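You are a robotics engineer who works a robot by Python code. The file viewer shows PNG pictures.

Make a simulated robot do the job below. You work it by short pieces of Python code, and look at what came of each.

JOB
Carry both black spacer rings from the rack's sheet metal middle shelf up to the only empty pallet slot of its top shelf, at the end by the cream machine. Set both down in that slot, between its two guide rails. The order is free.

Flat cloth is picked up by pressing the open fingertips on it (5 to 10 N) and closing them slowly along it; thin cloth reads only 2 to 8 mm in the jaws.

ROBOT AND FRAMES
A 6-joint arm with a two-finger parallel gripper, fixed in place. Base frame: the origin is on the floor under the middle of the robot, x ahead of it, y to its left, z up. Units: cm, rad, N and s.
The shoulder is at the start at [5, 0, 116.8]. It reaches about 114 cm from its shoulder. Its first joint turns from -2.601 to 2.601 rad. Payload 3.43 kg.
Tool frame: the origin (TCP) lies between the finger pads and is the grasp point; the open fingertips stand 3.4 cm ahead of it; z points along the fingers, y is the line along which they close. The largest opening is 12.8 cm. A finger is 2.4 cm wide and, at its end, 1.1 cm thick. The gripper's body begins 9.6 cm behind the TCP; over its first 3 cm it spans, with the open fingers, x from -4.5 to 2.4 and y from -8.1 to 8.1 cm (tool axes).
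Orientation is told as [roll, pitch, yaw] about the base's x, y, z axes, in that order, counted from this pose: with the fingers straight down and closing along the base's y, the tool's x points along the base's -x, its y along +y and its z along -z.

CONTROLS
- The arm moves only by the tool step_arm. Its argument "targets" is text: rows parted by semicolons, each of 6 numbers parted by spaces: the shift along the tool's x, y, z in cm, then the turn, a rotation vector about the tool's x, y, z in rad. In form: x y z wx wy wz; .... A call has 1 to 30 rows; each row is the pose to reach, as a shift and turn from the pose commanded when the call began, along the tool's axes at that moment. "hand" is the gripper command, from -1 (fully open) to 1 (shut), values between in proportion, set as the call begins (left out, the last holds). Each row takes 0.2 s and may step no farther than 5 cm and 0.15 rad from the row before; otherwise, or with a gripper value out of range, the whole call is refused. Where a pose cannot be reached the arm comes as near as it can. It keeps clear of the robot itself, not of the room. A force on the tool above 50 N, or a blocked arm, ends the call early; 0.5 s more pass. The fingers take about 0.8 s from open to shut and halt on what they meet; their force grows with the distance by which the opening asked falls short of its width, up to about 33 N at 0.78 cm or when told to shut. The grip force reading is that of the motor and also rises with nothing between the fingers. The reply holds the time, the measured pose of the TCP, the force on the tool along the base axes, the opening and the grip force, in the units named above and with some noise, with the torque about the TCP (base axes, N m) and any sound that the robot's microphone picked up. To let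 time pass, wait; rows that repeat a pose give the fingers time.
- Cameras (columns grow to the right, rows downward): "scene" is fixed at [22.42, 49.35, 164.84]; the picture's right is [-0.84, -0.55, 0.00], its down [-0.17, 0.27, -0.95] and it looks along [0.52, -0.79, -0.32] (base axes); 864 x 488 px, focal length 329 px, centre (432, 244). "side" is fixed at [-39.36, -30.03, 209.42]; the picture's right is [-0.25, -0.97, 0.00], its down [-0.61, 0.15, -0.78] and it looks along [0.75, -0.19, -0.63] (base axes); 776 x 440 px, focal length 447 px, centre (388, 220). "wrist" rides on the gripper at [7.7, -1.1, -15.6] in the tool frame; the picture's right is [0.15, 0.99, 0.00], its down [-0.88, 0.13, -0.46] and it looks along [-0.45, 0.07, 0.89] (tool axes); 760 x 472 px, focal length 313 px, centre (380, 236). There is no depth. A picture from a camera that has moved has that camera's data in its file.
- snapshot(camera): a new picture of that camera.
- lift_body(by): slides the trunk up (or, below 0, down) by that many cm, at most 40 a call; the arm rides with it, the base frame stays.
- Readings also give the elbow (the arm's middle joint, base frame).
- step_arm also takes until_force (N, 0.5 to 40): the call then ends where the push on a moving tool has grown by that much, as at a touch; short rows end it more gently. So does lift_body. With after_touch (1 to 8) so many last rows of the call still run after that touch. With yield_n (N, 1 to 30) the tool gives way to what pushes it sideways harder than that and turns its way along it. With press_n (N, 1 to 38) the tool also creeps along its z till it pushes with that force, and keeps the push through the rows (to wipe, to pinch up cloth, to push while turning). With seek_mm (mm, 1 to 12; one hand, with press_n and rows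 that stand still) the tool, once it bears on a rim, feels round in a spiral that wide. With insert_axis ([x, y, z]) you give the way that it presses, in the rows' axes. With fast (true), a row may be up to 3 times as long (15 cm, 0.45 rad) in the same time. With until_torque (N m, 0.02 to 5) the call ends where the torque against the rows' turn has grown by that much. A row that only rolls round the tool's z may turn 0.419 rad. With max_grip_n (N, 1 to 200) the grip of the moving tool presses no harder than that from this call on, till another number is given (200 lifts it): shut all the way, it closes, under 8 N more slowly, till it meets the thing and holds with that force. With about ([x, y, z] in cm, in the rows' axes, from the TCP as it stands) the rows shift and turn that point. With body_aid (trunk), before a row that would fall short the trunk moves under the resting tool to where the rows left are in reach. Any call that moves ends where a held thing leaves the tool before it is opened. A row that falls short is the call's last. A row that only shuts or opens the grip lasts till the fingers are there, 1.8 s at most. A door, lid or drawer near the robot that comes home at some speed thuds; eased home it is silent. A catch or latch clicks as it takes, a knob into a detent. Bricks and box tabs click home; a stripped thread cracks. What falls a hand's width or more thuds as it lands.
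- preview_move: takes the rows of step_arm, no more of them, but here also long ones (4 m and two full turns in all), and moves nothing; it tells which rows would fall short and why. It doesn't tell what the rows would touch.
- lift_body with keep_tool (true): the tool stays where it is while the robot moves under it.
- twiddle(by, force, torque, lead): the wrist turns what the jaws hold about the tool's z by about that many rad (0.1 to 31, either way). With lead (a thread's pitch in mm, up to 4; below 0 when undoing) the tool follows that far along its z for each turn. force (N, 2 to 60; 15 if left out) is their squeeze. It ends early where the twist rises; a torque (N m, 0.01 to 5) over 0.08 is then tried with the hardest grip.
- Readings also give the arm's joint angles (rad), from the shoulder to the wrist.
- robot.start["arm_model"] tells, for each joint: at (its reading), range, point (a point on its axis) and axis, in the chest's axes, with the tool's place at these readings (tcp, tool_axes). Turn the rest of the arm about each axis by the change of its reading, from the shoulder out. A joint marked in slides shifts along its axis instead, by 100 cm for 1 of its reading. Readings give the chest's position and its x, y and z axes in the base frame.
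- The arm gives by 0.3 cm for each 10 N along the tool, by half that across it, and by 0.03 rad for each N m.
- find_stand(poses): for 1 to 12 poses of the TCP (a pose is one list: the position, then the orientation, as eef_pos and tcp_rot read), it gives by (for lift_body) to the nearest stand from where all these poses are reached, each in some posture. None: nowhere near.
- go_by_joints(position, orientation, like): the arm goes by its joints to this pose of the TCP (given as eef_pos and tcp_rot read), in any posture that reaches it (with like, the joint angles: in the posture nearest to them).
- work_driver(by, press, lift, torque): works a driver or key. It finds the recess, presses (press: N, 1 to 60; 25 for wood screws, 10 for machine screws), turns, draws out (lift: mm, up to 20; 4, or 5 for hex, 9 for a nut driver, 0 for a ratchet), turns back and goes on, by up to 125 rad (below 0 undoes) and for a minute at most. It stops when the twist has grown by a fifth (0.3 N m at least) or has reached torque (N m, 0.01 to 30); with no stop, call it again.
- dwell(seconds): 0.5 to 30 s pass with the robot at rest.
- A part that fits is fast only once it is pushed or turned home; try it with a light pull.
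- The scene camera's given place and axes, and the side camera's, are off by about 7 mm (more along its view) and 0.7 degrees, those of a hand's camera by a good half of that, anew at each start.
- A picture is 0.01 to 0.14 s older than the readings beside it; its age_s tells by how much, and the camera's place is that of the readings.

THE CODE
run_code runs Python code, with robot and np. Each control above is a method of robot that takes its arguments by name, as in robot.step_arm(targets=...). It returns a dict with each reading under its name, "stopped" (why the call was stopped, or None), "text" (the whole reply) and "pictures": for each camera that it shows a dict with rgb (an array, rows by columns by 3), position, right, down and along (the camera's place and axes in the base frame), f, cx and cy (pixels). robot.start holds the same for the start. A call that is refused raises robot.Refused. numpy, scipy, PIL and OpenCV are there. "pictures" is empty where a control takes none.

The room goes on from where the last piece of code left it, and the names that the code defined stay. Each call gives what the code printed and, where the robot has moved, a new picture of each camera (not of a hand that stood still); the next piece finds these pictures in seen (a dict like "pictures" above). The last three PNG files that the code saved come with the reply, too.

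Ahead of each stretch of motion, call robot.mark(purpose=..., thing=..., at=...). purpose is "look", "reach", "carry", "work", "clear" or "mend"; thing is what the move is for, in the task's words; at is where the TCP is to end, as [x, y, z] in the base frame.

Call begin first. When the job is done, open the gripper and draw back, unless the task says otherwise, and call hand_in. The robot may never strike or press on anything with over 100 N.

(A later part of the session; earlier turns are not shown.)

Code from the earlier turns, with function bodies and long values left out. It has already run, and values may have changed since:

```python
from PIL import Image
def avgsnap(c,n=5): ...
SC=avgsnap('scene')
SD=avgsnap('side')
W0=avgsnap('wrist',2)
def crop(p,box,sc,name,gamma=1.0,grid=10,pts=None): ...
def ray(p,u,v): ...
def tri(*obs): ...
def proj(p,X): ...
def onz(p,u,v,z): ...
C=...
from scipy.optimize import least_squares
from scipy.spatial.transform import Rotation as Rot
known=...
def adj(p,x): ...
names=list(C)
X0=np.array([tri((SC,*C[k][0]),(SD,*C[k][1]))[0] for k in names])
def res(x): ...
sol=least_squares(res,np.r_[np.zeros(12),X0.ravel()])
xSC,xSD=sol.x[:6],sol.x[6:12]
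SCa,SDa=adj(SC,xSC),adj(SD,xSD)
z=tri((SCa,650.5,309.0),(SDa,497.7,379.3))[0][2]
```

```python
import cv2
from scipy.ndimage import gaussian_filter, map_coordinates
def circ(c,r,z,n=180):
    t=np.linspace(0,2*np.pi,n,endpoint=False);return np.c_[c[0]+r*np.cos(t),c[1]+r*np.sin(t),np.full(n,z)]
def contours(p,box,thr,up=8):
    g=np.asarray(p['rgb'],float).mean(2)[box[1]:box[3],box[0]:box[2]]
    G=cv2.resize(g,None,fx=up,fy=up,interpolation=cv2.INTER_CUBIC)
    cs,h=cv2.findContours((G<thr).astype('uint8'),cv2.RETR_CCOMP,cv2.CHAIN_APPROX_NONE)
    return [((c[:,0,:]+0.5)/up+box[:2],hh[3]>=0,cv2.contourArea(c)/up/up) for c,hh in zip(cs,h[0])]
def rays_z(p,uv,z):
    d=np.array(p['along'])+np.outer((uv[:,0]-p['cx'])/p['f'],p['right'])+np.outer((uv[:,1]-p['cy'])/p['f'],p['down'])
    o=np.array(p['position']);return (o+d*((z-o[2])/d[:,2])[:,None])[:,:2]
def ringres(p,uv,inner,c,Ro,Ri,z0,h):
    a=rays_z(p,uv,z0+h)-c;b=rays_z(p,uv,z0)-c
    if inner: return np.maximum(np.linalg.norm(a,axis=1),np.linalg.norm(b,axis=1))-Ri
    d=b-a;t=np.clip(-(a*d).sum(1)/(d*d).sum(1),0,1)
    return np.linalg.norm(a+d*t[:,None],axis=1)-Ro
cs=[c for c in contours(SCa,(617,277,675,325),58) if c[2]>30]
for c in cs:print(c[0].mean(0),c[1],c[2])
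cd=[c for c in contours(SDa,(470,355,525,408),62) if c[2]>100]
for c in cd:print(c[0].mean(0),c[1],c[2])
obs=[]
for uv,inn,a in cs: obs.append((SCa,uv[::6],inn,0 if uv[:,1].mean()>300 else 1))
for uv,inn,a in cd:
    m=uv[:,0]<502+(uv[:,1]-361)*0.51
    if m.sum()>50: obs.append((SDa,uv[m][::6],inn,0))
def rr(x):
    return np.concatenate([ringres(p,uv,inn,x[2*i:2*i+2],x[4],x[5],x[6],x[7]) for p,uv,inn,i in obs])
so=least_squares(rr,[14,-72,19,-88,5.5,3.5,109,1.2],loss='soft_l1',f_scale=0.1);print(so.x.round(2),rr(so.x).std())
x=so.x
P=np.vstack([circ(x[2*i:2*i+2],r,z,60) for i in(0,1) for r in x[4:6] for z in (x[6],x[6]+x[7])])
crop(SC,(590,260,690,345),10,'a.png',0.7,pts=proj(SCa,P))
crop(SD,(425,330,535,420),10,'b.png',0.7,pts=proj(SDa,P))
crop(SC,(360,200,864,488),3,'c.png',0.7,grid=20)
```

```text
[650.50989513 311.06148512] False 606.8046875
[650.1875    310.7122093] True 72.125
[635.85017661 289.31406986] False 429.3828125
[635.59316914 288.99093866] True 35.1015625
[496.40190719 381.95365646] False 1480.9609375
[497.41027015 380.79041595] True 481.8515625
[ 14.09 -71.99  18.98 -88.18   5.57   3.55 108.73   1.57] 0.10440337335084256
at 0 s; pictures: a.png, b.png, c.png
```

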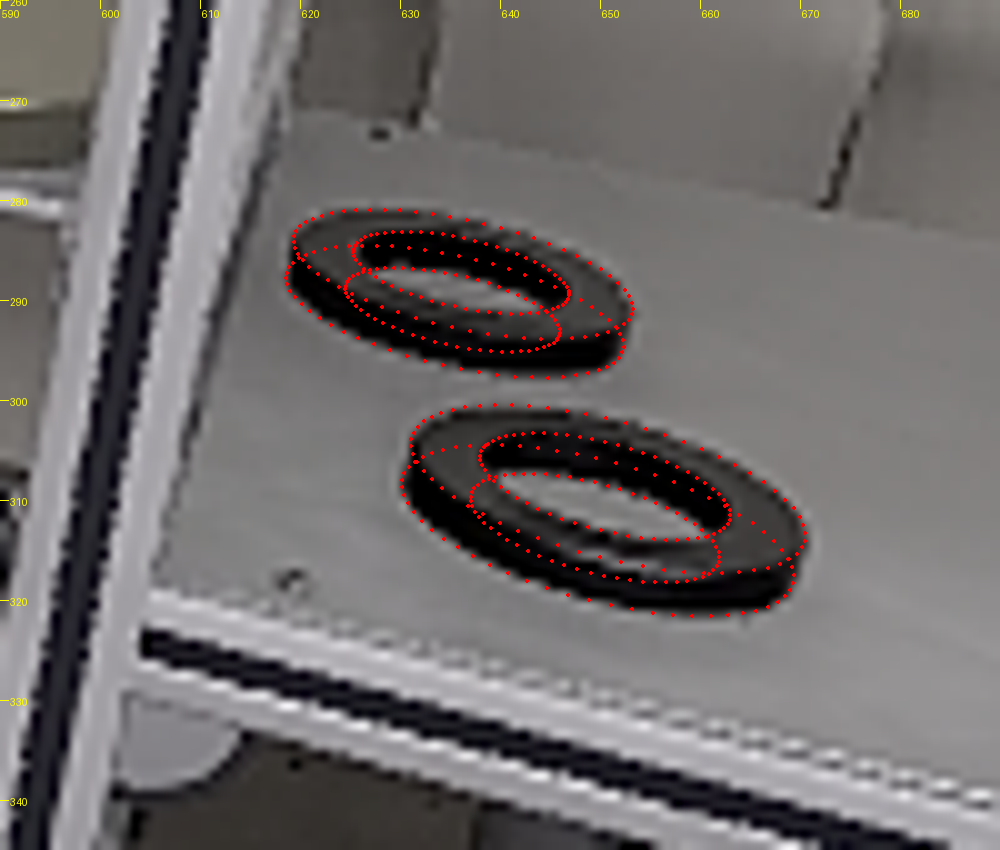

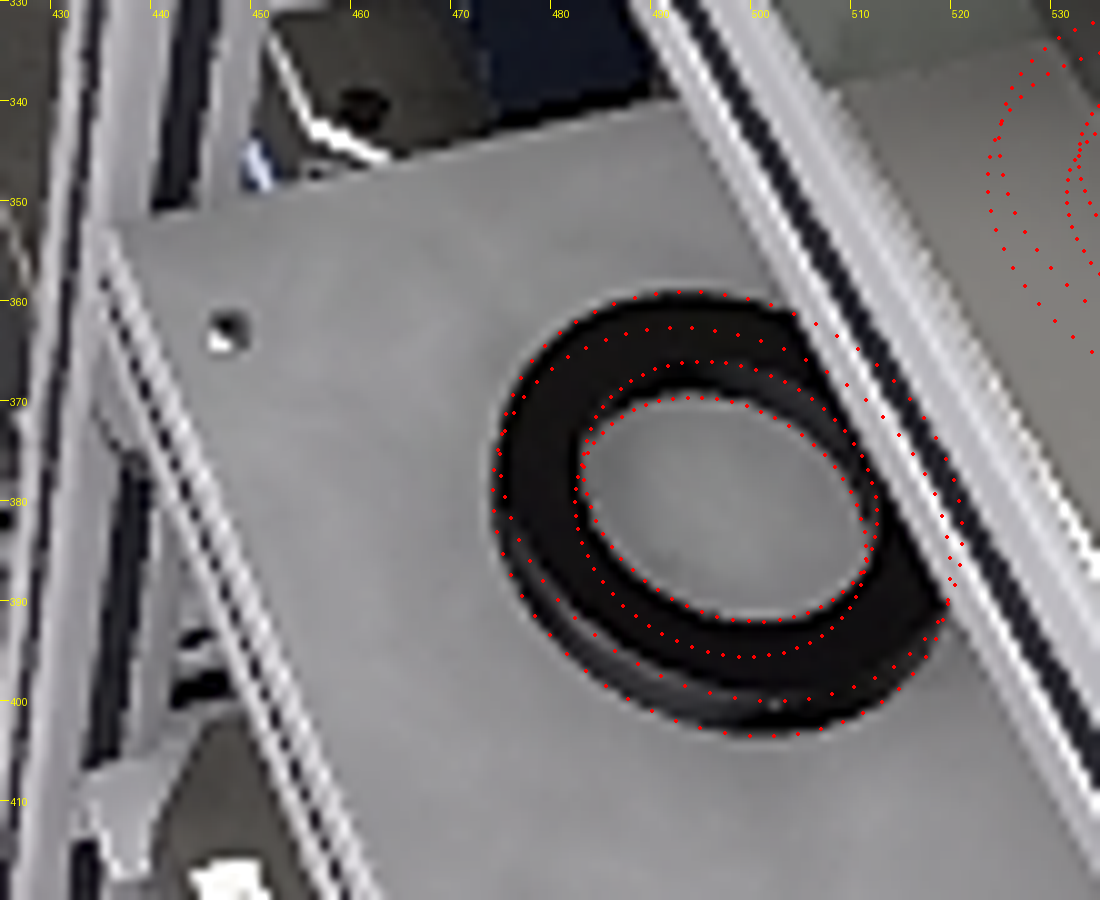

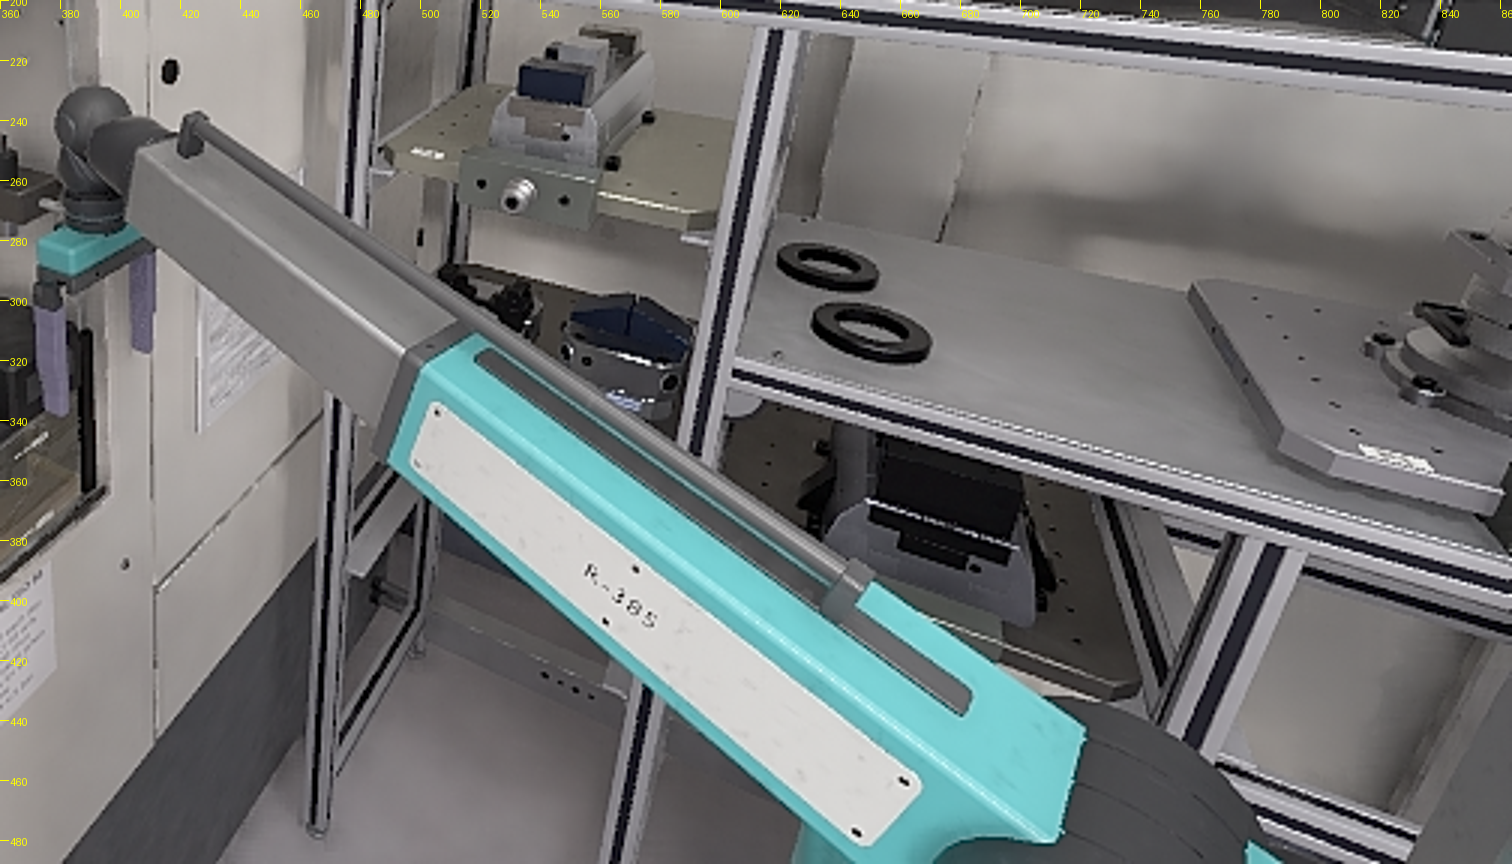

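```python
print('bracket top',tri((SCa,424,238),(SDa,235.5,192)))
def ony(p,u,v,y):
    o,d=ray(p,u,v);return (o+d*(y-o[1])/d[1]).round(1)
print('beam under',ony(SCa,700,217.5,-60),ony(SCa,640,211.5,-60),'beam top',ony(SCa,560,190.5,-60))
print('post',ony(SCa,603.5,322,-60),ony(SCa,592,322,-60))
print('slot floor', [onz(SDa,u,v,148.7).round(1) for u,v in[(397,137),(535,121),(580,162),(430,200)]], onz(SCa,527,171,148.7))
from scipy.interpolate import CubicSpline, PchipInterpolator
R0=np.diag([-1.,1,-1]); SH=np.array([5.05,0.05,116.8]); L=24.6
def Rt(yaw,tilt): return Rot.from_euler('xyz',[0,-tilt,yaw]).as_matrix()@R0
def Rmeas(r): return Rot.from_euler('xyz',r['tcp_rot']).as_matrix()@R0
rad=np.radians
TILT=rad(43)
CORN=np.array([1.1,0,3.4])   # lower corner of the fingertips in tool axes
def grasp_pose(c,z,yaw=None,tilt=TILT):
    if yaw is None: yaw=np.arctan2(c[1]-SH[1],c[0]-SH[0])
    R=Rt(yaw,tilt); return np.r_[np.array([c[0],c[1],z])-R@CORN,yaw,tilt]
def from_wrist(az,r,z,tilt,yaw=None):
    az=rad(az);tilt=rad(tilt);yaw=az if yaw is None else rad(yaw)
    w=np.array([SH[0]+r*np.cos(az),SH[1]+r*np.sin(az),z]);return np.r_[w+Rt(yaw,tilt)[:,2]*L,yaw,tilt]
def wrist_of(q): return q[:3]-Rt(q[3],q[4])[:,2]*L
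BOX={'wall':(83,120,-150,-22,0,250),'post':(26,30,-64,-60,0,148.5),'post2':(70.5,74.5,-64,-60,0,148.5),'top':(-70,74.5,-108,-60,144.4,148.7),
'railA':(23,33.5,-108,-60,148.5,152.6),'railB':(67.3,74.5,-108,-60,148.5,152.6),'mid':(-70,26,-108,-60,104.5,108.8),'P4':(29,70,-104,-59,116,126),'vise':(43,58,-100,-62,120,138),
'stud4':(48.5,52.7,-60,-55.2,120.3,124.5),'P2':(-14,26,-104,-59,152.5,158),'stud2':(3.6,7.8,-60,-55.2,152.4,156.6),'chuck':(-6,17,-94,-70,155,178),'P6':(-60,-17,-104,-62,108,135)}
def body_pts(q,ring=False):
    R=Rt(q[3],q[4]);P=[]
    def add(n,v,r): P.append((n,q[:3]+R@np.array(v,float),r))
    for sy in(-1,1):
        for sx in(-1.2,1.2):
            for z in(3.4,0,-5): add('finger',[sx,sy*(7.5 if z>1 else 8.1),z],0)
        for sx in(-4.5,2.4):
            for z in(-9.6,-12.6,-15.5): add('body',[sx,sy*8.1,z],0)
    add('cam',[7.7,-1.1,-15.6],3);add('wrist',[0,0,-L],4.2);add('wrist',[0,0,-19],4.2)
    w=wrist_of(q);d=(w-SH)/np.linalg.norm(w-SH);up=np.array([0,0,1.])-d*d[2];up/=np.linalg.norm(up)
    for s_ in range(8,50,4):P.append(('boom',w-d*s_,5.7))
    for s_ in range(12,50,3):P.append(('rod',w-d*s_+up*6.5,1.5))
    if ring:
        Rg=Rt(0,TILT)
        for t in np.linspace(0,2*np.pi,16,endpoint=False):
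            for h in(-0.2,1.2): add('ring',CORN+Rg.T@np.array([5.55*np.cos(t),5.55*np.sin(t),h]),0)
    return P
def clear(Q,ring=False,show=6):
    best={}
    for i,q in enumerate(Q):
        for n,p,r in body_pts(q,ring):
            for k,b in BOX.items():
                lo=np.array(b[::2]);hi=np.array(b[1::2]);e=np.maximum(lo-p,p-hi)
                dd=(np.linalg.norm(np.maximum(e,0)) if e.max()>0 else e.max())-r
                if dd<best.get((k,n),(99,))[0]:best[(k,n)]=(round(float(dd),1),i)
    print(sorted(best.items(),key=lambda t:t[1])[:show])
    ext=[np.linalg.norm(wrist_of(q)-SH) for q in Q];print('rows',len(Q),'boom',round(min(ext),1),round(max(ext),1))
def tow(q):
    w=wrist_of(q)-SH;return np.array([np.arctan2(w[1],w[0]),np.linalg.norm(w),w[2],q[3],q[4]])
def fromw(u):
    r=np.sqrt(u[1]**2-u[2]**2);w=SH+[r*np.cos(u[0]),r*np.sin(u[0]),u[2]];return np.r_[w+Rt(u[3],u[4])[:,2]*L,u[3],u[4]]
def cost(a,b,vs,ws): return max(np.linalg.norm(a[:3]-b[:3])/vs,np.linalg.norm(wrist_of(a)-wrist_of(b))/(vs*1.2),Rot.from_matrix(Rt(*a[3:]).T@Rt(*b[3:])).magnitude()/ws)
def path(W,vs=4.4,ws=0.12,ramp=2.5,joint=True):
    W=[np.array(w,float) for w in W]
    t=np.r_[0,np.cumsum([cost(a,b,vs,ws) for a,b in zip(W,W[1:])])]
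    sp=PchipInterpolator(t,[tow(w) if joint else w for w in W]);f=(lambda s:fromw(sp(s))) if joint else sp
    ts=np.linspace(0,t[-1],400);D=[f(s) for s in ts]
    S=np.r_[0,np.cumsum([cost(a,b,vs,ws) for a,b in zip(D,D[1:])])]
    n=1
    while True:
        k=np.arange(n)+0.5;v=np.minimum(1,np.minimum(k,n-k)/ramp+0.1)
        if v.sum()>=S[-1]:break
        n+=1
    return [f(np.interp(s,S,ts)) for s in np.cumsum(v)/v.sum()*S[-1]]
def rows(Q,p0,Rc):
    return '; '.join(' '.join('%.4f'%v for v in np.r_[Rc.T@(q[:3]-p0),Rot.from_matrix(Rc.T@Rt(q[3],q[4])).as_rotvec()]) for q in Q)
cur=np.array([80.38,-18.48,111.42,0,0])
ZS=108.8
g1=grasp_pose([14.1,-72],ZS+0.2);g2=grasp_pose([19,-88.2],ZS+0.2)
pA=grasp_pose([42.5,-75],148.9);pB=grasp_pose([56,-71.5],148.9)
for q in(g1,g2,pA,pB):print(q.round(2),tow(q).round(2))
print(robot.find_stand(poses=[[*map(float,q[:3]+[0,0,dz]),0,float(-q[4]),float(q[3])] for q in(g1,g2,pA,pB) for dz in(0,2)]))
pre1=g1.copy();pre1[:3]+=[-0.3,2.5,5.5]
W=[cur,np.array([73,-18.3,112,-0.03,0]),from_wrist(-42,56,140,3,-36),from_wrist(-72,49,141,12,-70),from_wrist(-81.5,49.3,139.5,28),pre1]
Q=path(W);clear(Q[2:],show=10)
for q in Q:print(q.round(2))
print(robot.preview_move(targets=rows(Q,cur[:3],Rt(*cur[3:])))['text'])
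```

```text
bracket top (array([ 66.96, -15.27, 140.23]), [0.02, 0.02])
beam under [  9.2 -60.  144.7] [ 22.8 -60.  144.5] beam top [ 45.3 -60.  148.3]
post [ 26.3 -60.  107.1] [ 29.6 -60.  105.9]
slot floor [array([ 70.8, -61.3, 148.7]), array([  70.3, -104.3,  148.7]), array([  45.9, -103.8,  148.7]), array([ 39.6, -60.6, 148.7])] [  71.32996375 -107.98555518  148.7       ]
[ 13.91 -70.5  112.24  -1.45   0.75] [-1.45 55.96 13.43 -1.45  0.75]
[ 18.76 -86.7  112.24  -1.41   0.75] [-1.41 72.31 13.43 -1.41  0.75]
[ 41.82 -73.65 152.14  -1.11   0.75] [-1.11 84.53 53.33 -1.11  0.75]
[ 55.12 -70.27 152.14  -0.95   0.75] [-0.95 87.64 53.33 -0.95  0.75]
{'stopped': None, 'text': 'by: None', 'by': None, 'pictures': {}}
[(('post', 'finger'), (3.1, 16)), (('post', 'body'), (4.3, 16)), (('mid', 'finger'), (5.1, 16)), (('P4', 'finger'), (5.5, 15)), (('P4', 'body'), (5.6, 11)), (('wall', 'body'), (7.1, 0)), (('wall', 'wrist'), (7.5, 0)), (('top', 'wrist'), (7.9, 18)), (('stud4', 'body'), (8.7, 7)), (('post', 'wrist'), (9.3, 13))]
rows 21 boom 54.3 72.1
[ 79.09 -18.29 111.51  -0.     0.  ]
[ 7.6040e+01 -1.8100e+01  1.1172e+02 -1.0000e-02  0.0000e+00]
[ 7.1760e+01 -1.8650e+01  1.1216e+02 -4.0000e-02  0.0000e+00]
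[ 6.8020e+01 -2.0820e+01  1.1272e+02 -1.0000e-01  0.0000e+00]
[ 6.4720e+01 -2.3620e+01  1.1327e+02 -1.8000e-01  1.0000e-02]
[ 6.1560e+01 -2.6590e+01  1.1378e+02 -2.6000e-01  1.0000e-02]
[ 5.8410e+01 -2.9580e+01  1.1425e+02 -3.5000e-01  2.0000e-02]
[ 5.5170e+01 -3.2480e+01  1.1469e+02 -4.4000e-01  3.0000e-02]
[ 5.1810e+01 -3.5240e+01  1.1508e+02 -5.2000e-01  4.0000e-02]
[ 4.8280e+01 -3.7800e+01  1.1539e+02 -6.1000e-01  5.0000e-02]
[ 4.4590e+01 -4.0120e+01  1.1564e+02 -7.0000e-01  6.0000e-02]
[ 4.0790e+01 -4.2270e+01  1.1587e+02 -7.9000e-01  8.0000e-02]
[ 3.6910e+01 -4.4260e+01  1.1609e+02 -8.8000e-01  9.0000e-02]
[ 3.2960e+01 -4.6120e+01  1.1631e+02 -9.7000e-01  1.1000e-01]
[ 28.98 -47.9  116.52  -1.06   0.14]
[ 25.02 -49.73 116.75  -1.15   0.17]
[ 21.2  -51.83 116.98  -1.24   0.22]
[ 17.95 -54.66 117.18  -1.32   0.3 ]
[ 15.32 -57.68 117.45  -1.39   0.4 ]
[ 13.91 -60.8  117.86  -1.43   0.51]
[ 13.5  -64.36 117.87  -1.44   0.63]
[ 13.51 -66.93 117.77  -1.45   0.71]
[ 13.61 -68.   117.74  -1.45   0.75]
would fall short: row 2, 3, 4, 5, 6, 7, 8, 9, 10, 11, 12, 13, 14, 15, 16, 17, 18 (row 2: the arm would meet the robot's body; short by 0.6 cm and 0.0 rad; another posture of the arm reaches the last pose; with body_aid the robot looks for a place from which the rows are in reach)
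at 0 s; pictures: scene, wrist, side
```

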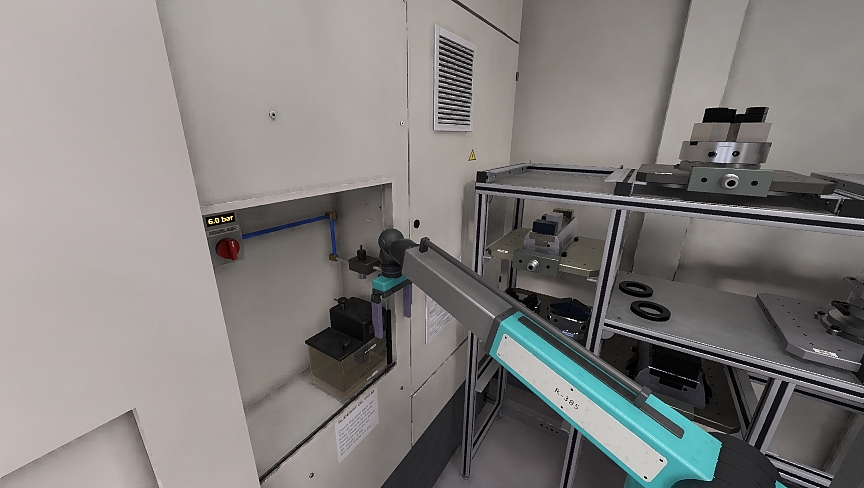

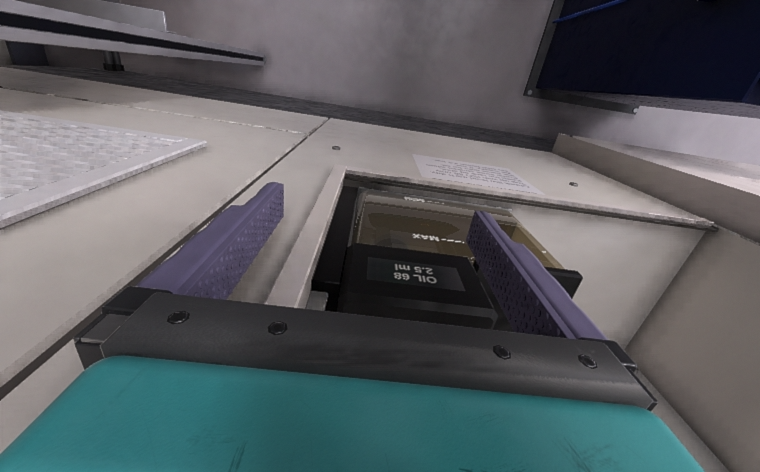

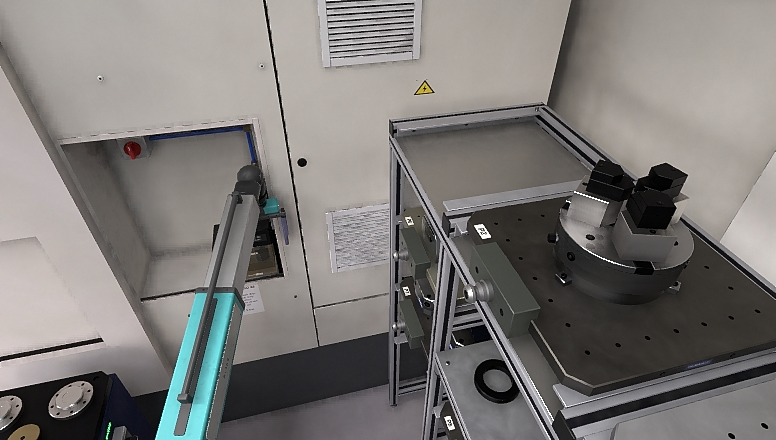

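```python
np.set_printoptions(suppress=True,linewidth=150)
def fs(*qs): return robot.find_stand(poses=[[*map(float,q[:3]),0,float(-q[4]),float(q[3])] for q in qs])['by']
for n,q in dict(cur=cur,g1=g1,g2=g2,pA=pA,pB=pB,pre1=pre1).items(): print(n,fs(q))
def pv(Q): return robot.preview_move(targets=rows(Q,cur[:3],Rt(*cur[3:])))['text']
def q6(q):
    d=wrist_of(q)-SH;d/=np.linalg.norm(d);return np.arccos(d@Rt(q[3],q[4])[:,2])
for r,z,t in[(70,136,0),(70,136,5),(60,136,10),(52,136,20),(52,136,10),(52,136,5),(55,120,0),(55,120,-10),(55,120,-15)]:
    q=from_wrist(-13.8,r,z,t);print(r,z,t,round(q6(q),2),pv([q]))
```

```text
cur 0.0
g1 0.0
g2 0.0
pA 0.0
pB None
pre1 0.0
70 136 0 1.84 would fall short: row 1 (row 1: the arm would meet the robot's body; short by 5.0 cm and 0.157 rad; the last pose is in reach with the trunk moved by 5.0 cm; with body_aid the robot looks for a place from which the rows are in reach)
70 136 5 1.75 every row is in reach
60 136 10 1.71 every row is in reach
52 136 20 1.58 every row is in reach
52 136 10 1.75 every row is in reach
52 136 5 1.84 would fall short: row 1 (row 1: the arm would meet the robot's body; short by 8.7 cm and 0.105 rad; the last pose is in reach with the trunk moved by 5.0 cm; with body_aid the robot looks for a place from which the rows are in reach)
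55 120 0 1.63 every row is in reach
55 120 -10 1.8 would fall short: row 1 (row 1: the arm would meet the robot's body; short by 24.1 cm and 0.227 rad; another posture of the arm reaches the last pose; with body_aid the robot looks for a place from which the rows are in reach)
55 120 -15 1.89 would fall short: row 1 (row 1: the arm would meet the robot's body; short by 29.8 cm and 0.314 rad; the last pose is in reach with the trunk moved by 5.0 cm; with body_aid the robot looks for a place from which the rows are in reach)
at 0 s; pictures: scene, wrist, side
```

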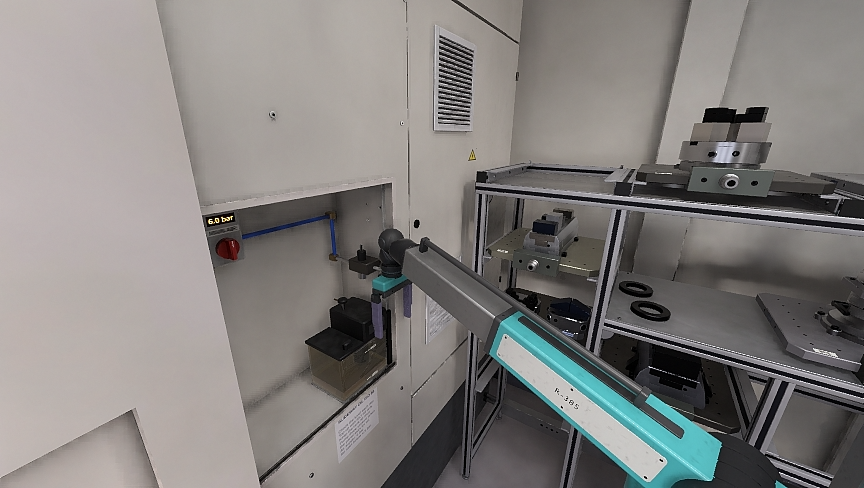

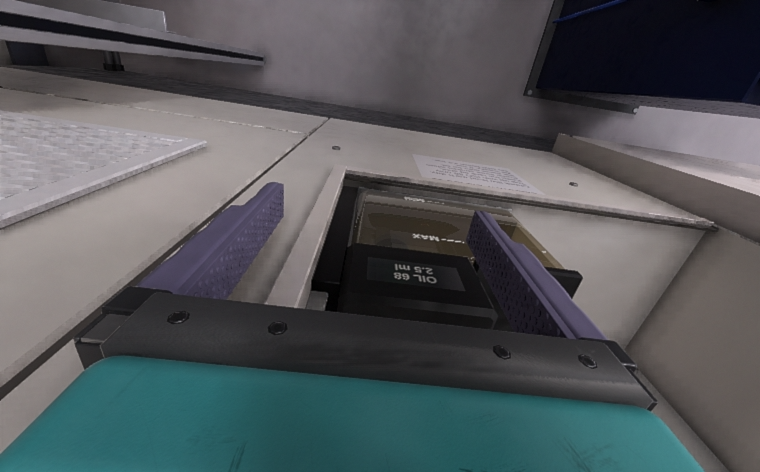

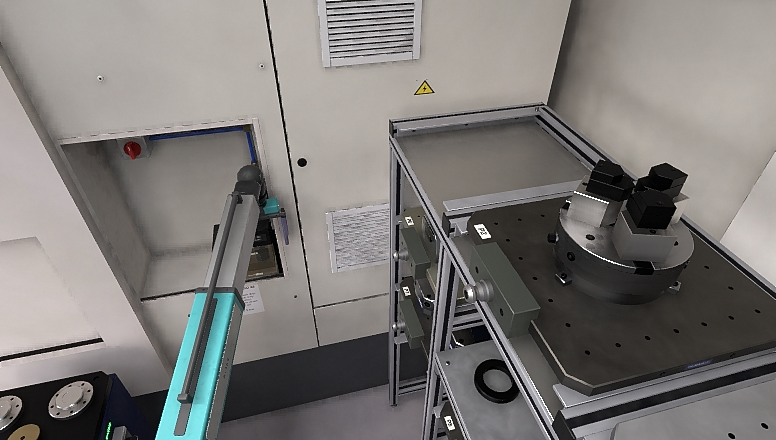

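```python
def wp(az,ext,z,tilt,yaw=None): return from_wrist(az,np.sqrt(ext**2-(z-SH[2])**2),z,tilt,yaw)
v0=wp(-20,70,136,10)
for e in(55,53,52.3,51,50): print('min',e,pv([v0,wp(-70,e,139,17)]))
for e in(85,86.5,88,89.5,91,93): print('max',e,pv([v0,wp(-55,60,140,20),wp(-55,70,165,40),wp(-55,e,170,43)]))
for t in(16,15,14,13): q=wp(-70,53,139,t);print('bend',round(q6(q),3),pv([v0,wp(-70,53,139,20),q]))
print(pv([v0,wp(-55,60,140,20),wp(-55,70,165,40),pB+[0,0,3,0,0],pB]))
```

```text
min 55 every row is in reach
min 53 every row is in reach
min 52.3 would fall short: row 2 (row 2: joint 3 at its end (1 is at the shoulder); short by 9.4 cm and 0.14 rad; another posture of the arm reaches the last pose; with body_aid the robot looks for a place from which the rows are in reach)
min 51 would fall short: row 2 (row 2: joint 3 at its end (1 is at the shoulder); short by 17.4 cm and 0.279 rad; the last pose is in reach with the trunk moved by -5.0 cm; with body_aid the robot looks for a place from which the rows are in reach)
min 50 would fall short: row 2 (row 2: joint 3 at its end (1 is at the shoulder); short by 20.4 cm and 0.332 rad; no clear posture reaches the last pose from here; with body_aid the robot looks for a place from which the rows are in reach)
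max 85 every row is in reach
max 86.5 every row is in reach
max 88 every row is in reach
max 89.5 every row is in reach
max 91 would fall short: row 4 (row 4: joint 3 at its end (1 is at the shoulder); short by 1.5 cm and 0.0 rad; the last pose is in reach with the trunk moved by 5.0 cm; with body_aid the robot looks for a place from which the rows are in reach)
max 93 would fall short: row 4 (row 4: joint 3 at its end (1 is at the shoulder); short by 4.0 cm and 0.0 rad; no clear posture reaches the last pose from here; it does with the tool turned by [-0.436, -0.297, 0.0] rad about the base axes; with body_aid the robot looks for a place from which the rows are in reach)
bend 1.724 every row is in reach
bend 1.741 every row is in reach
bend 1.759 every row is in reach
bend 1.776 every row is in reach
every row is in reach
at 0 s; pictures: scene, wrist, side
```

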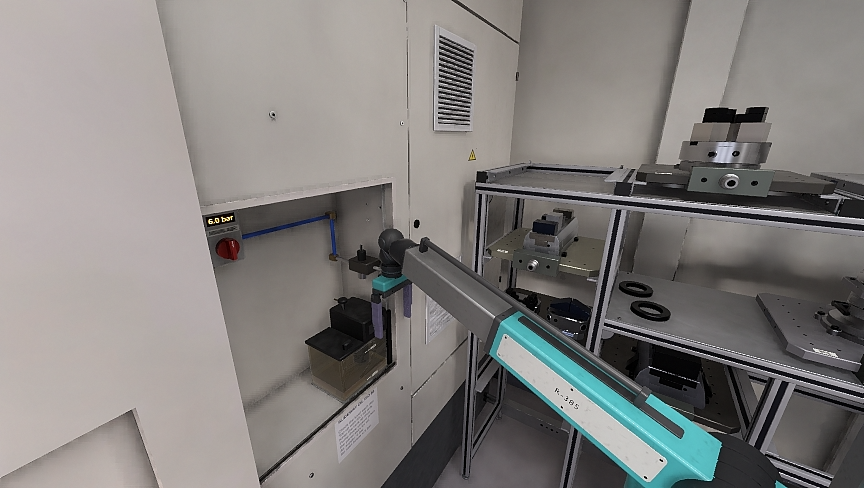

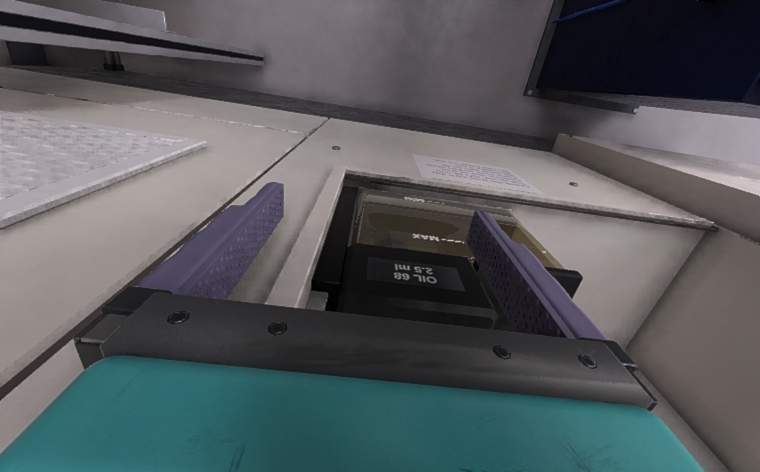

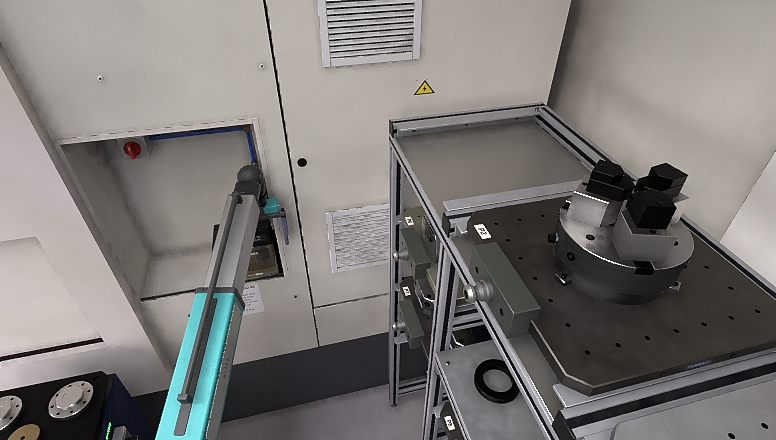

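```python
TILT=rad(42)
g1=grasp_pose([14.1,-72],ZS+0.2)
pre1=g1.copy();pre1[:3]+=[-0.3,2.5,5.0]
W=[cur,wp(-15.3,72,135.8,6,-2),wp(-42,58,137,13,-36),wp(-70,53.5,139,16.5,-68),wp(-81.5,53.6,139,25),pre1]
Q=path(W);clear(Q[2:],show=8);print([round(q6(q),2) for q in Q]);print(np.array(Q[:4]).round(2))
t=pv(Q);print(t)
def go(Q,**kw):
    global cur,last
    for i in range(0,len(Q),30):
        r=robot.step_arm(targets=rows(Q[i:i+30],cur[:3],Rt(*cur[3:])),**kw);last=r
        if r['stopped']:
            cur=np.r_[r['eef_pos'],r['tcp_rot'][2],-r['tcp_rot'][1]];break
        cur=np.array(Q[i:i+30][-1])
    print(r['text']);print('aim',np.round(Q[-1],3),'stopped:',r['stopped'])
    return r
def mark(p,th,q): robot.mark(purpose=p,thing=th,at=[round(float(v),1) for v in q[:3]])
if t.startswith('every'):
    mark('reach','near black spacer ring',g1)
    r=go(Q)
```

```text
[(('post', 'finger'), (4.0, 16)), (('mid', 'finger'), (4.1, 17)), (('post', 'body'), (4.8, 21)), (('P4', 'body'), (4.9, 12)), (('P4', 'finger'), (5.2, 16)), (('wall', 'body'), (6.8, 0)), (('stud4', 'body'), (7.6, 8)), (('wall', 'wrist'), (8.2, 0))]
rows 22 boom 53.5 70.6
[np.float64(1.8), np.float64(1.76), np.float64(1.73), np.float64(1.71), np.float64(1.71), np.float64(1.7), np.float64(1.7), np.float64(1.7), np.float64(1.7), np.float64(1.7), np.float64(1.7), np.float64(1.7), np.float64(1.71), np.float64(1.72), np.float64(1.72), np.float64(1.72), np.float64(1.72), np.float64(1.69), np.float64(1.65), np.float64(1.59), np.float64(1.46), np.float64(1.31), np.float64(1.21), np.float64(1.16)]
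[[ 79.37 -18.31 111.37  -0.     0.02]
 [ 76.99 -18.11 111.31  -0.02   0.07]
 [ 73.29 -18.9  111.38  -0.05   0.12]
 [ 69.86 -21.32 111.56  -0.12   0.15]]
every row is in reach
time_s: 5.2
eef_pos: [13.53, -68.08, 117.23]
tcp_rot: [0.005, -0.748, -1.45]
force: [-0.9, -0.2, -0.2]
moment: [-0.02, -0.01, 0.01]
finger_gap: 12.81
gripper_force: 0.0
joint angles: [1.445, 1.913, 0.0, 0.03, 0.0, -1.168, 0.003]
elbow: [10.28, -42.28, 132.07]
joints allow a turn about the tool's z of: [2.967, -2.967]
trunk travel left (down, up): [-64.3, 6.7]
chest position: [0.05, 0.09, 116.79]
chest axes: [[1.0, 0.0, 0.0001], [0.0, 1.0, 0.0001], [-0.0001, -0.0001, 1.0]]
aim [ 13.611 -67.998 117.237  -1.446   0.75 ] stopped: None
at 5 s; pictures: scene, wrist, side
```

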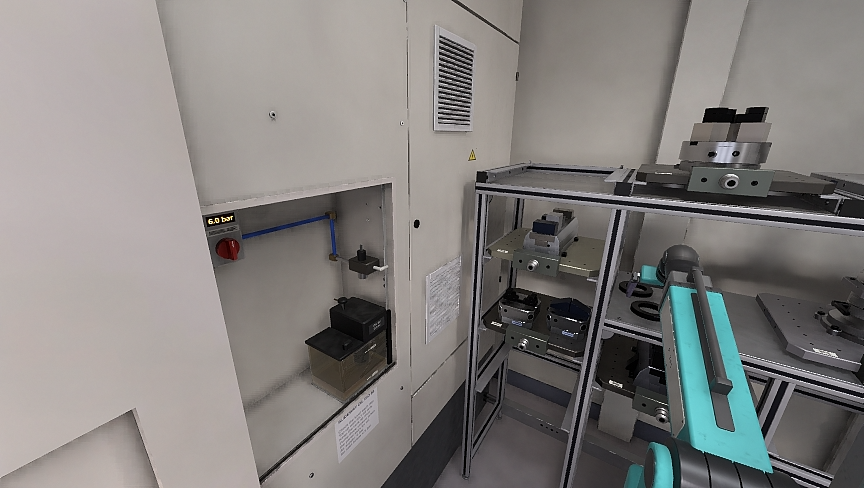

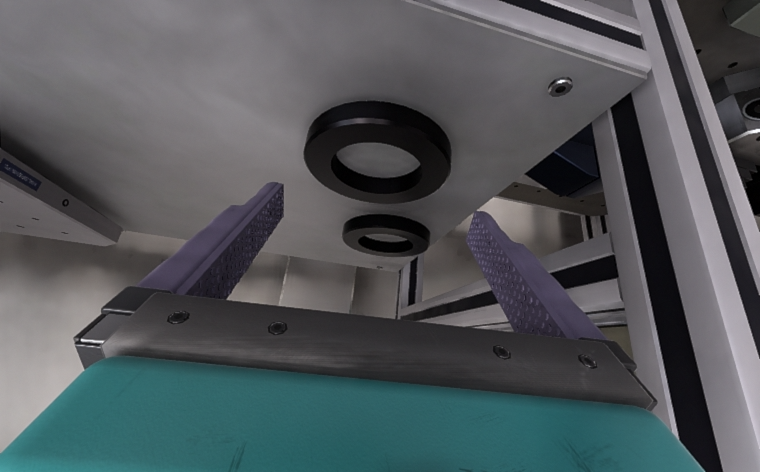

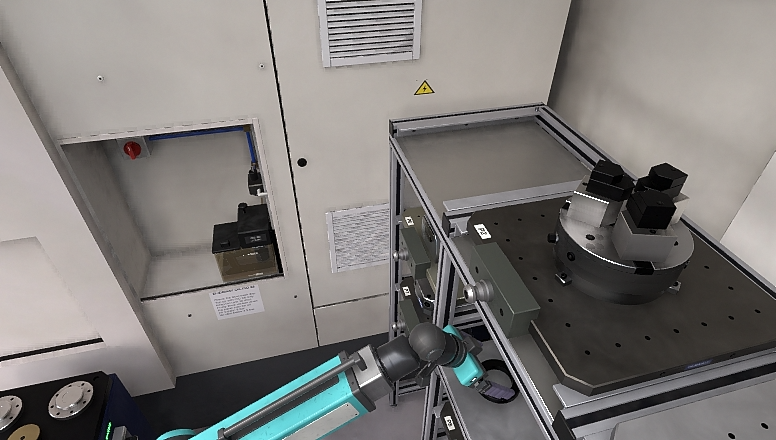

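```python
TILT=rad(43)
W1=avgsnap('wrist',5);SD1=adj(avgsnap('side',3),xSD)
r1=last
p1=np.array(r1['eef_pos']);R1=Rmeas(r1)
print(R1.T@(np.array(W1['position'])-p1))
x=so.x
P=np.vstack([circ(x[2*i:2*i+2],r_,z,60) for i in(0,1) for r_ in x[4:6] for z in (x[6],x[6]+x[7])])
F=np.array([p1+R1@np.array([sx,sy,z]) for sx in(-1.2,1.2) for sy in(-6.4,6.4) for z in (3.4,0,-3)])
crop(W1,(240,70,600,290),4,'a.png',0.6,grid=20,pts=proj(W1,np.vstack([P,F,[[22.2,-62,108.9]]])))
crop(SD1,(400,310,540,430),8,'b.png',0.7,pts=proj(SD1,F))
im=Image.fromarray((np.clip(W1['rgb']/255,0,1)**0.7*255).astype('uint8')).rotate(180).resize((1520,944),Image.BICUBIC);im.save('c.png')
```

```text
[  7.73274316  -1.10607606 -15.6384935 ]
at 5 s; pictures: a.png, b.png, c.png
```

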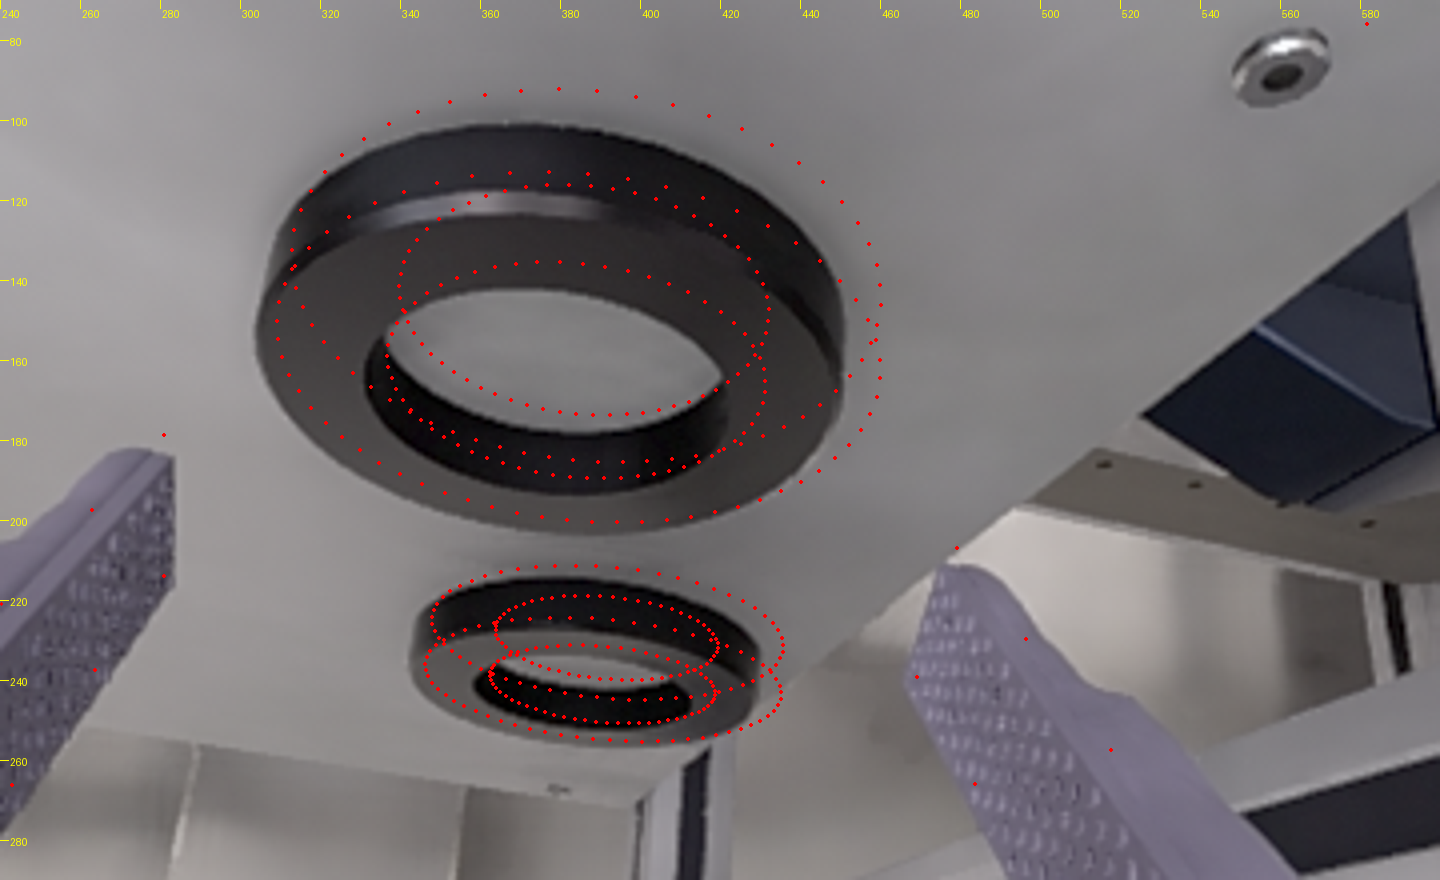

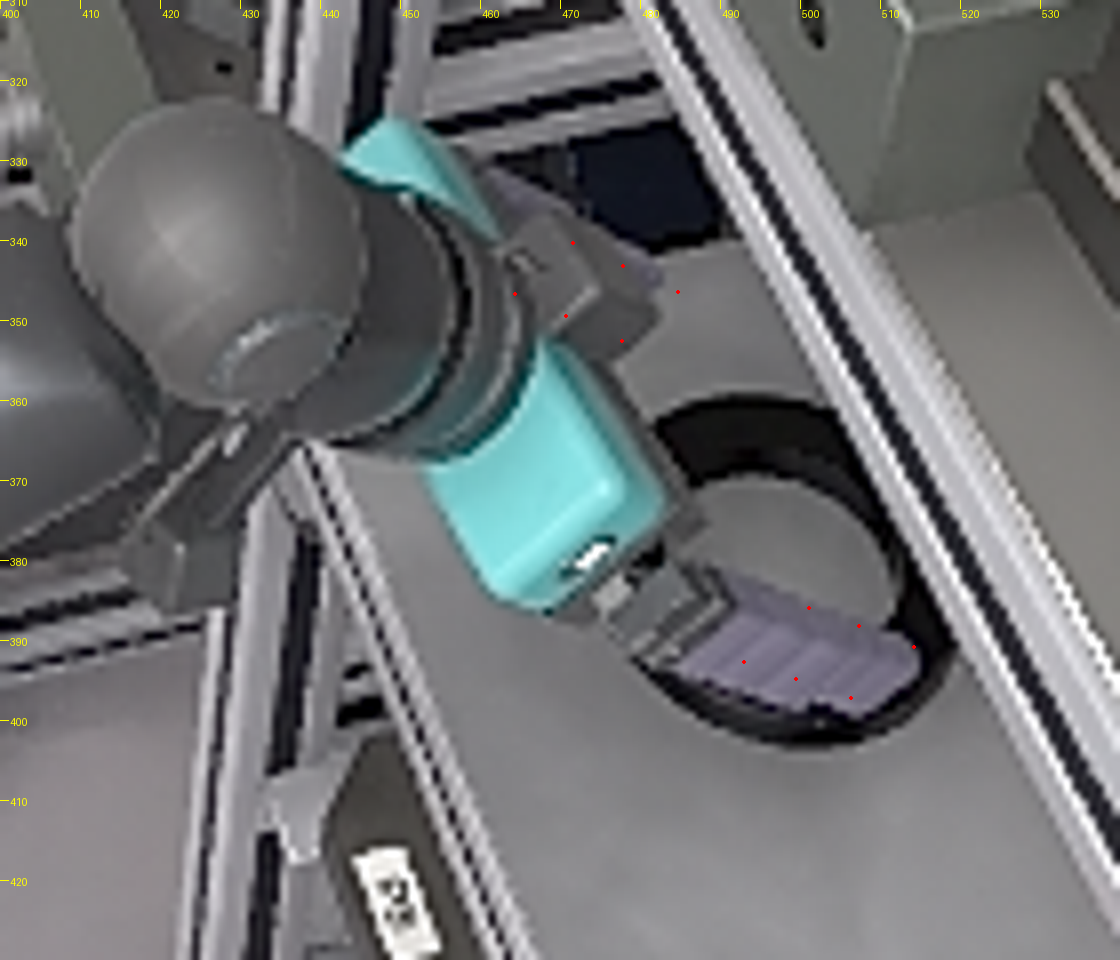

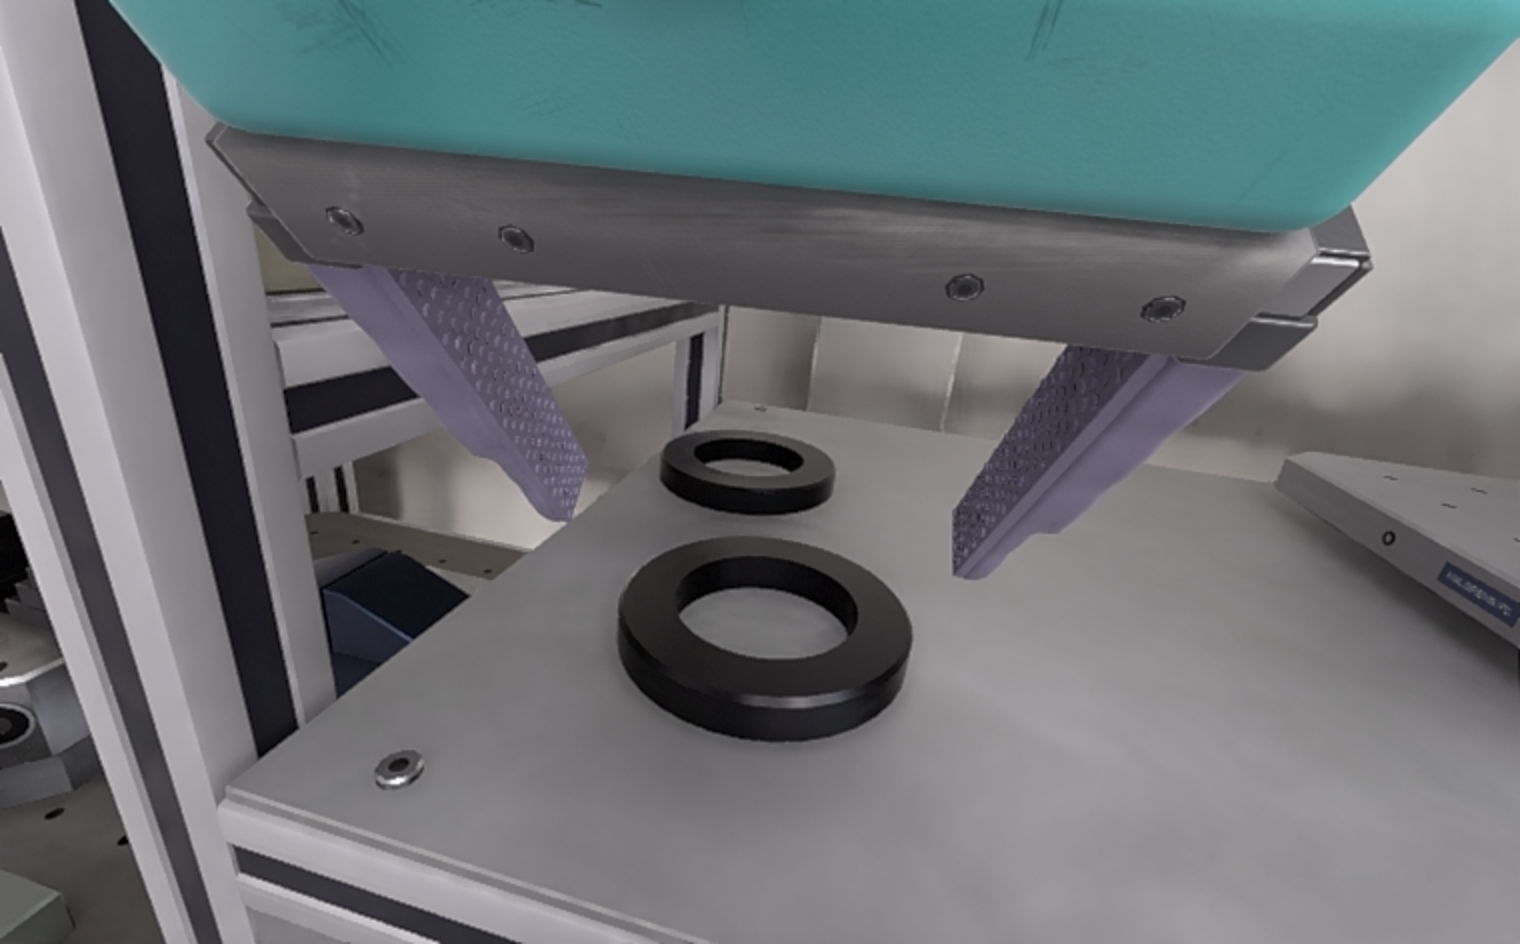

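```python
SC1=avgsnap('scene',3)
def adjw(p,x,pt,Rm):
    return adj(p,np.r_[Rm@x[:3],Rm@x[3:6]])
def edge_pts(p,pred,cen,sign,half=4):
    g=gaussian_filter(np.asarray(p['rgb'],float).mean(2),0.6);out=[]
    T=np.roll(pred,-1,0)-np.roll(pred,1,0);N=np.c_[T[:,1],-T[:,0]];N/=np.linalg.norm(N,axis=1)[:,None]
    N*=np.sign(((pred-cen)*N).sum(1))[:,None]
    s_=np.arange(-half,half+.01,0.1)
    for a,n in zip(pred,N):
        q=a+np.outer(s_,n);v=map_coordinates(g,[q[:,1]-.5,q[:,0]-.5],order=3);d=np.gradient(v)*sign*10;k=d.argmax()
        if d[k]>8 and 0<k<len(s_)-1:out.append(q[k])
    return np.array(out)
cw=[c for c in contours(W1,(295,90,460,209),75,4) if c[2]>200]+[c for c in contours(W1,(335,209,440,262),82,4) if c[2]>100]
obw=[]
for uv,inn,a in cw:
    print(uv.mean(0),inn,a)
    uv=gaussian_filter(uv,(6,0),mode='wrap')[::14]
    e=edge_pts(W1,uv,uv.mean(0),-1 if inn else 1,3)
    if uv[:,1].mean()>209: e=e[~((e[:,0]>408)&(e[:,1]>254))]
    obw.append((e,inn,0 if uv[:,1].mean()<209 else 1))
crop(W1,(280,80,480,270),6,'a.png',0.6,grid=20,pts=np.vstack([o[0] for o in obw]))
crop(SC1,(610,230,730,330),8,'b.png',0.7,pts=proj(SCa,p1-R1[:,2]*L))
crop(W1,(370,180,680,340),4,'c.png',0.7,grid=20)
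print(proj(SDa,p1-R1[:,2]*L))
```

```text
[395.59025854 155.91574331] False 14846.3125
[380.50214286 156.83571429] True 1342.0
[397.93496691 235.12541356] False 4453.46875
[[427.90052175 343.01433958]]
at 5 s; pictures: a.png, b.png, c.png
```

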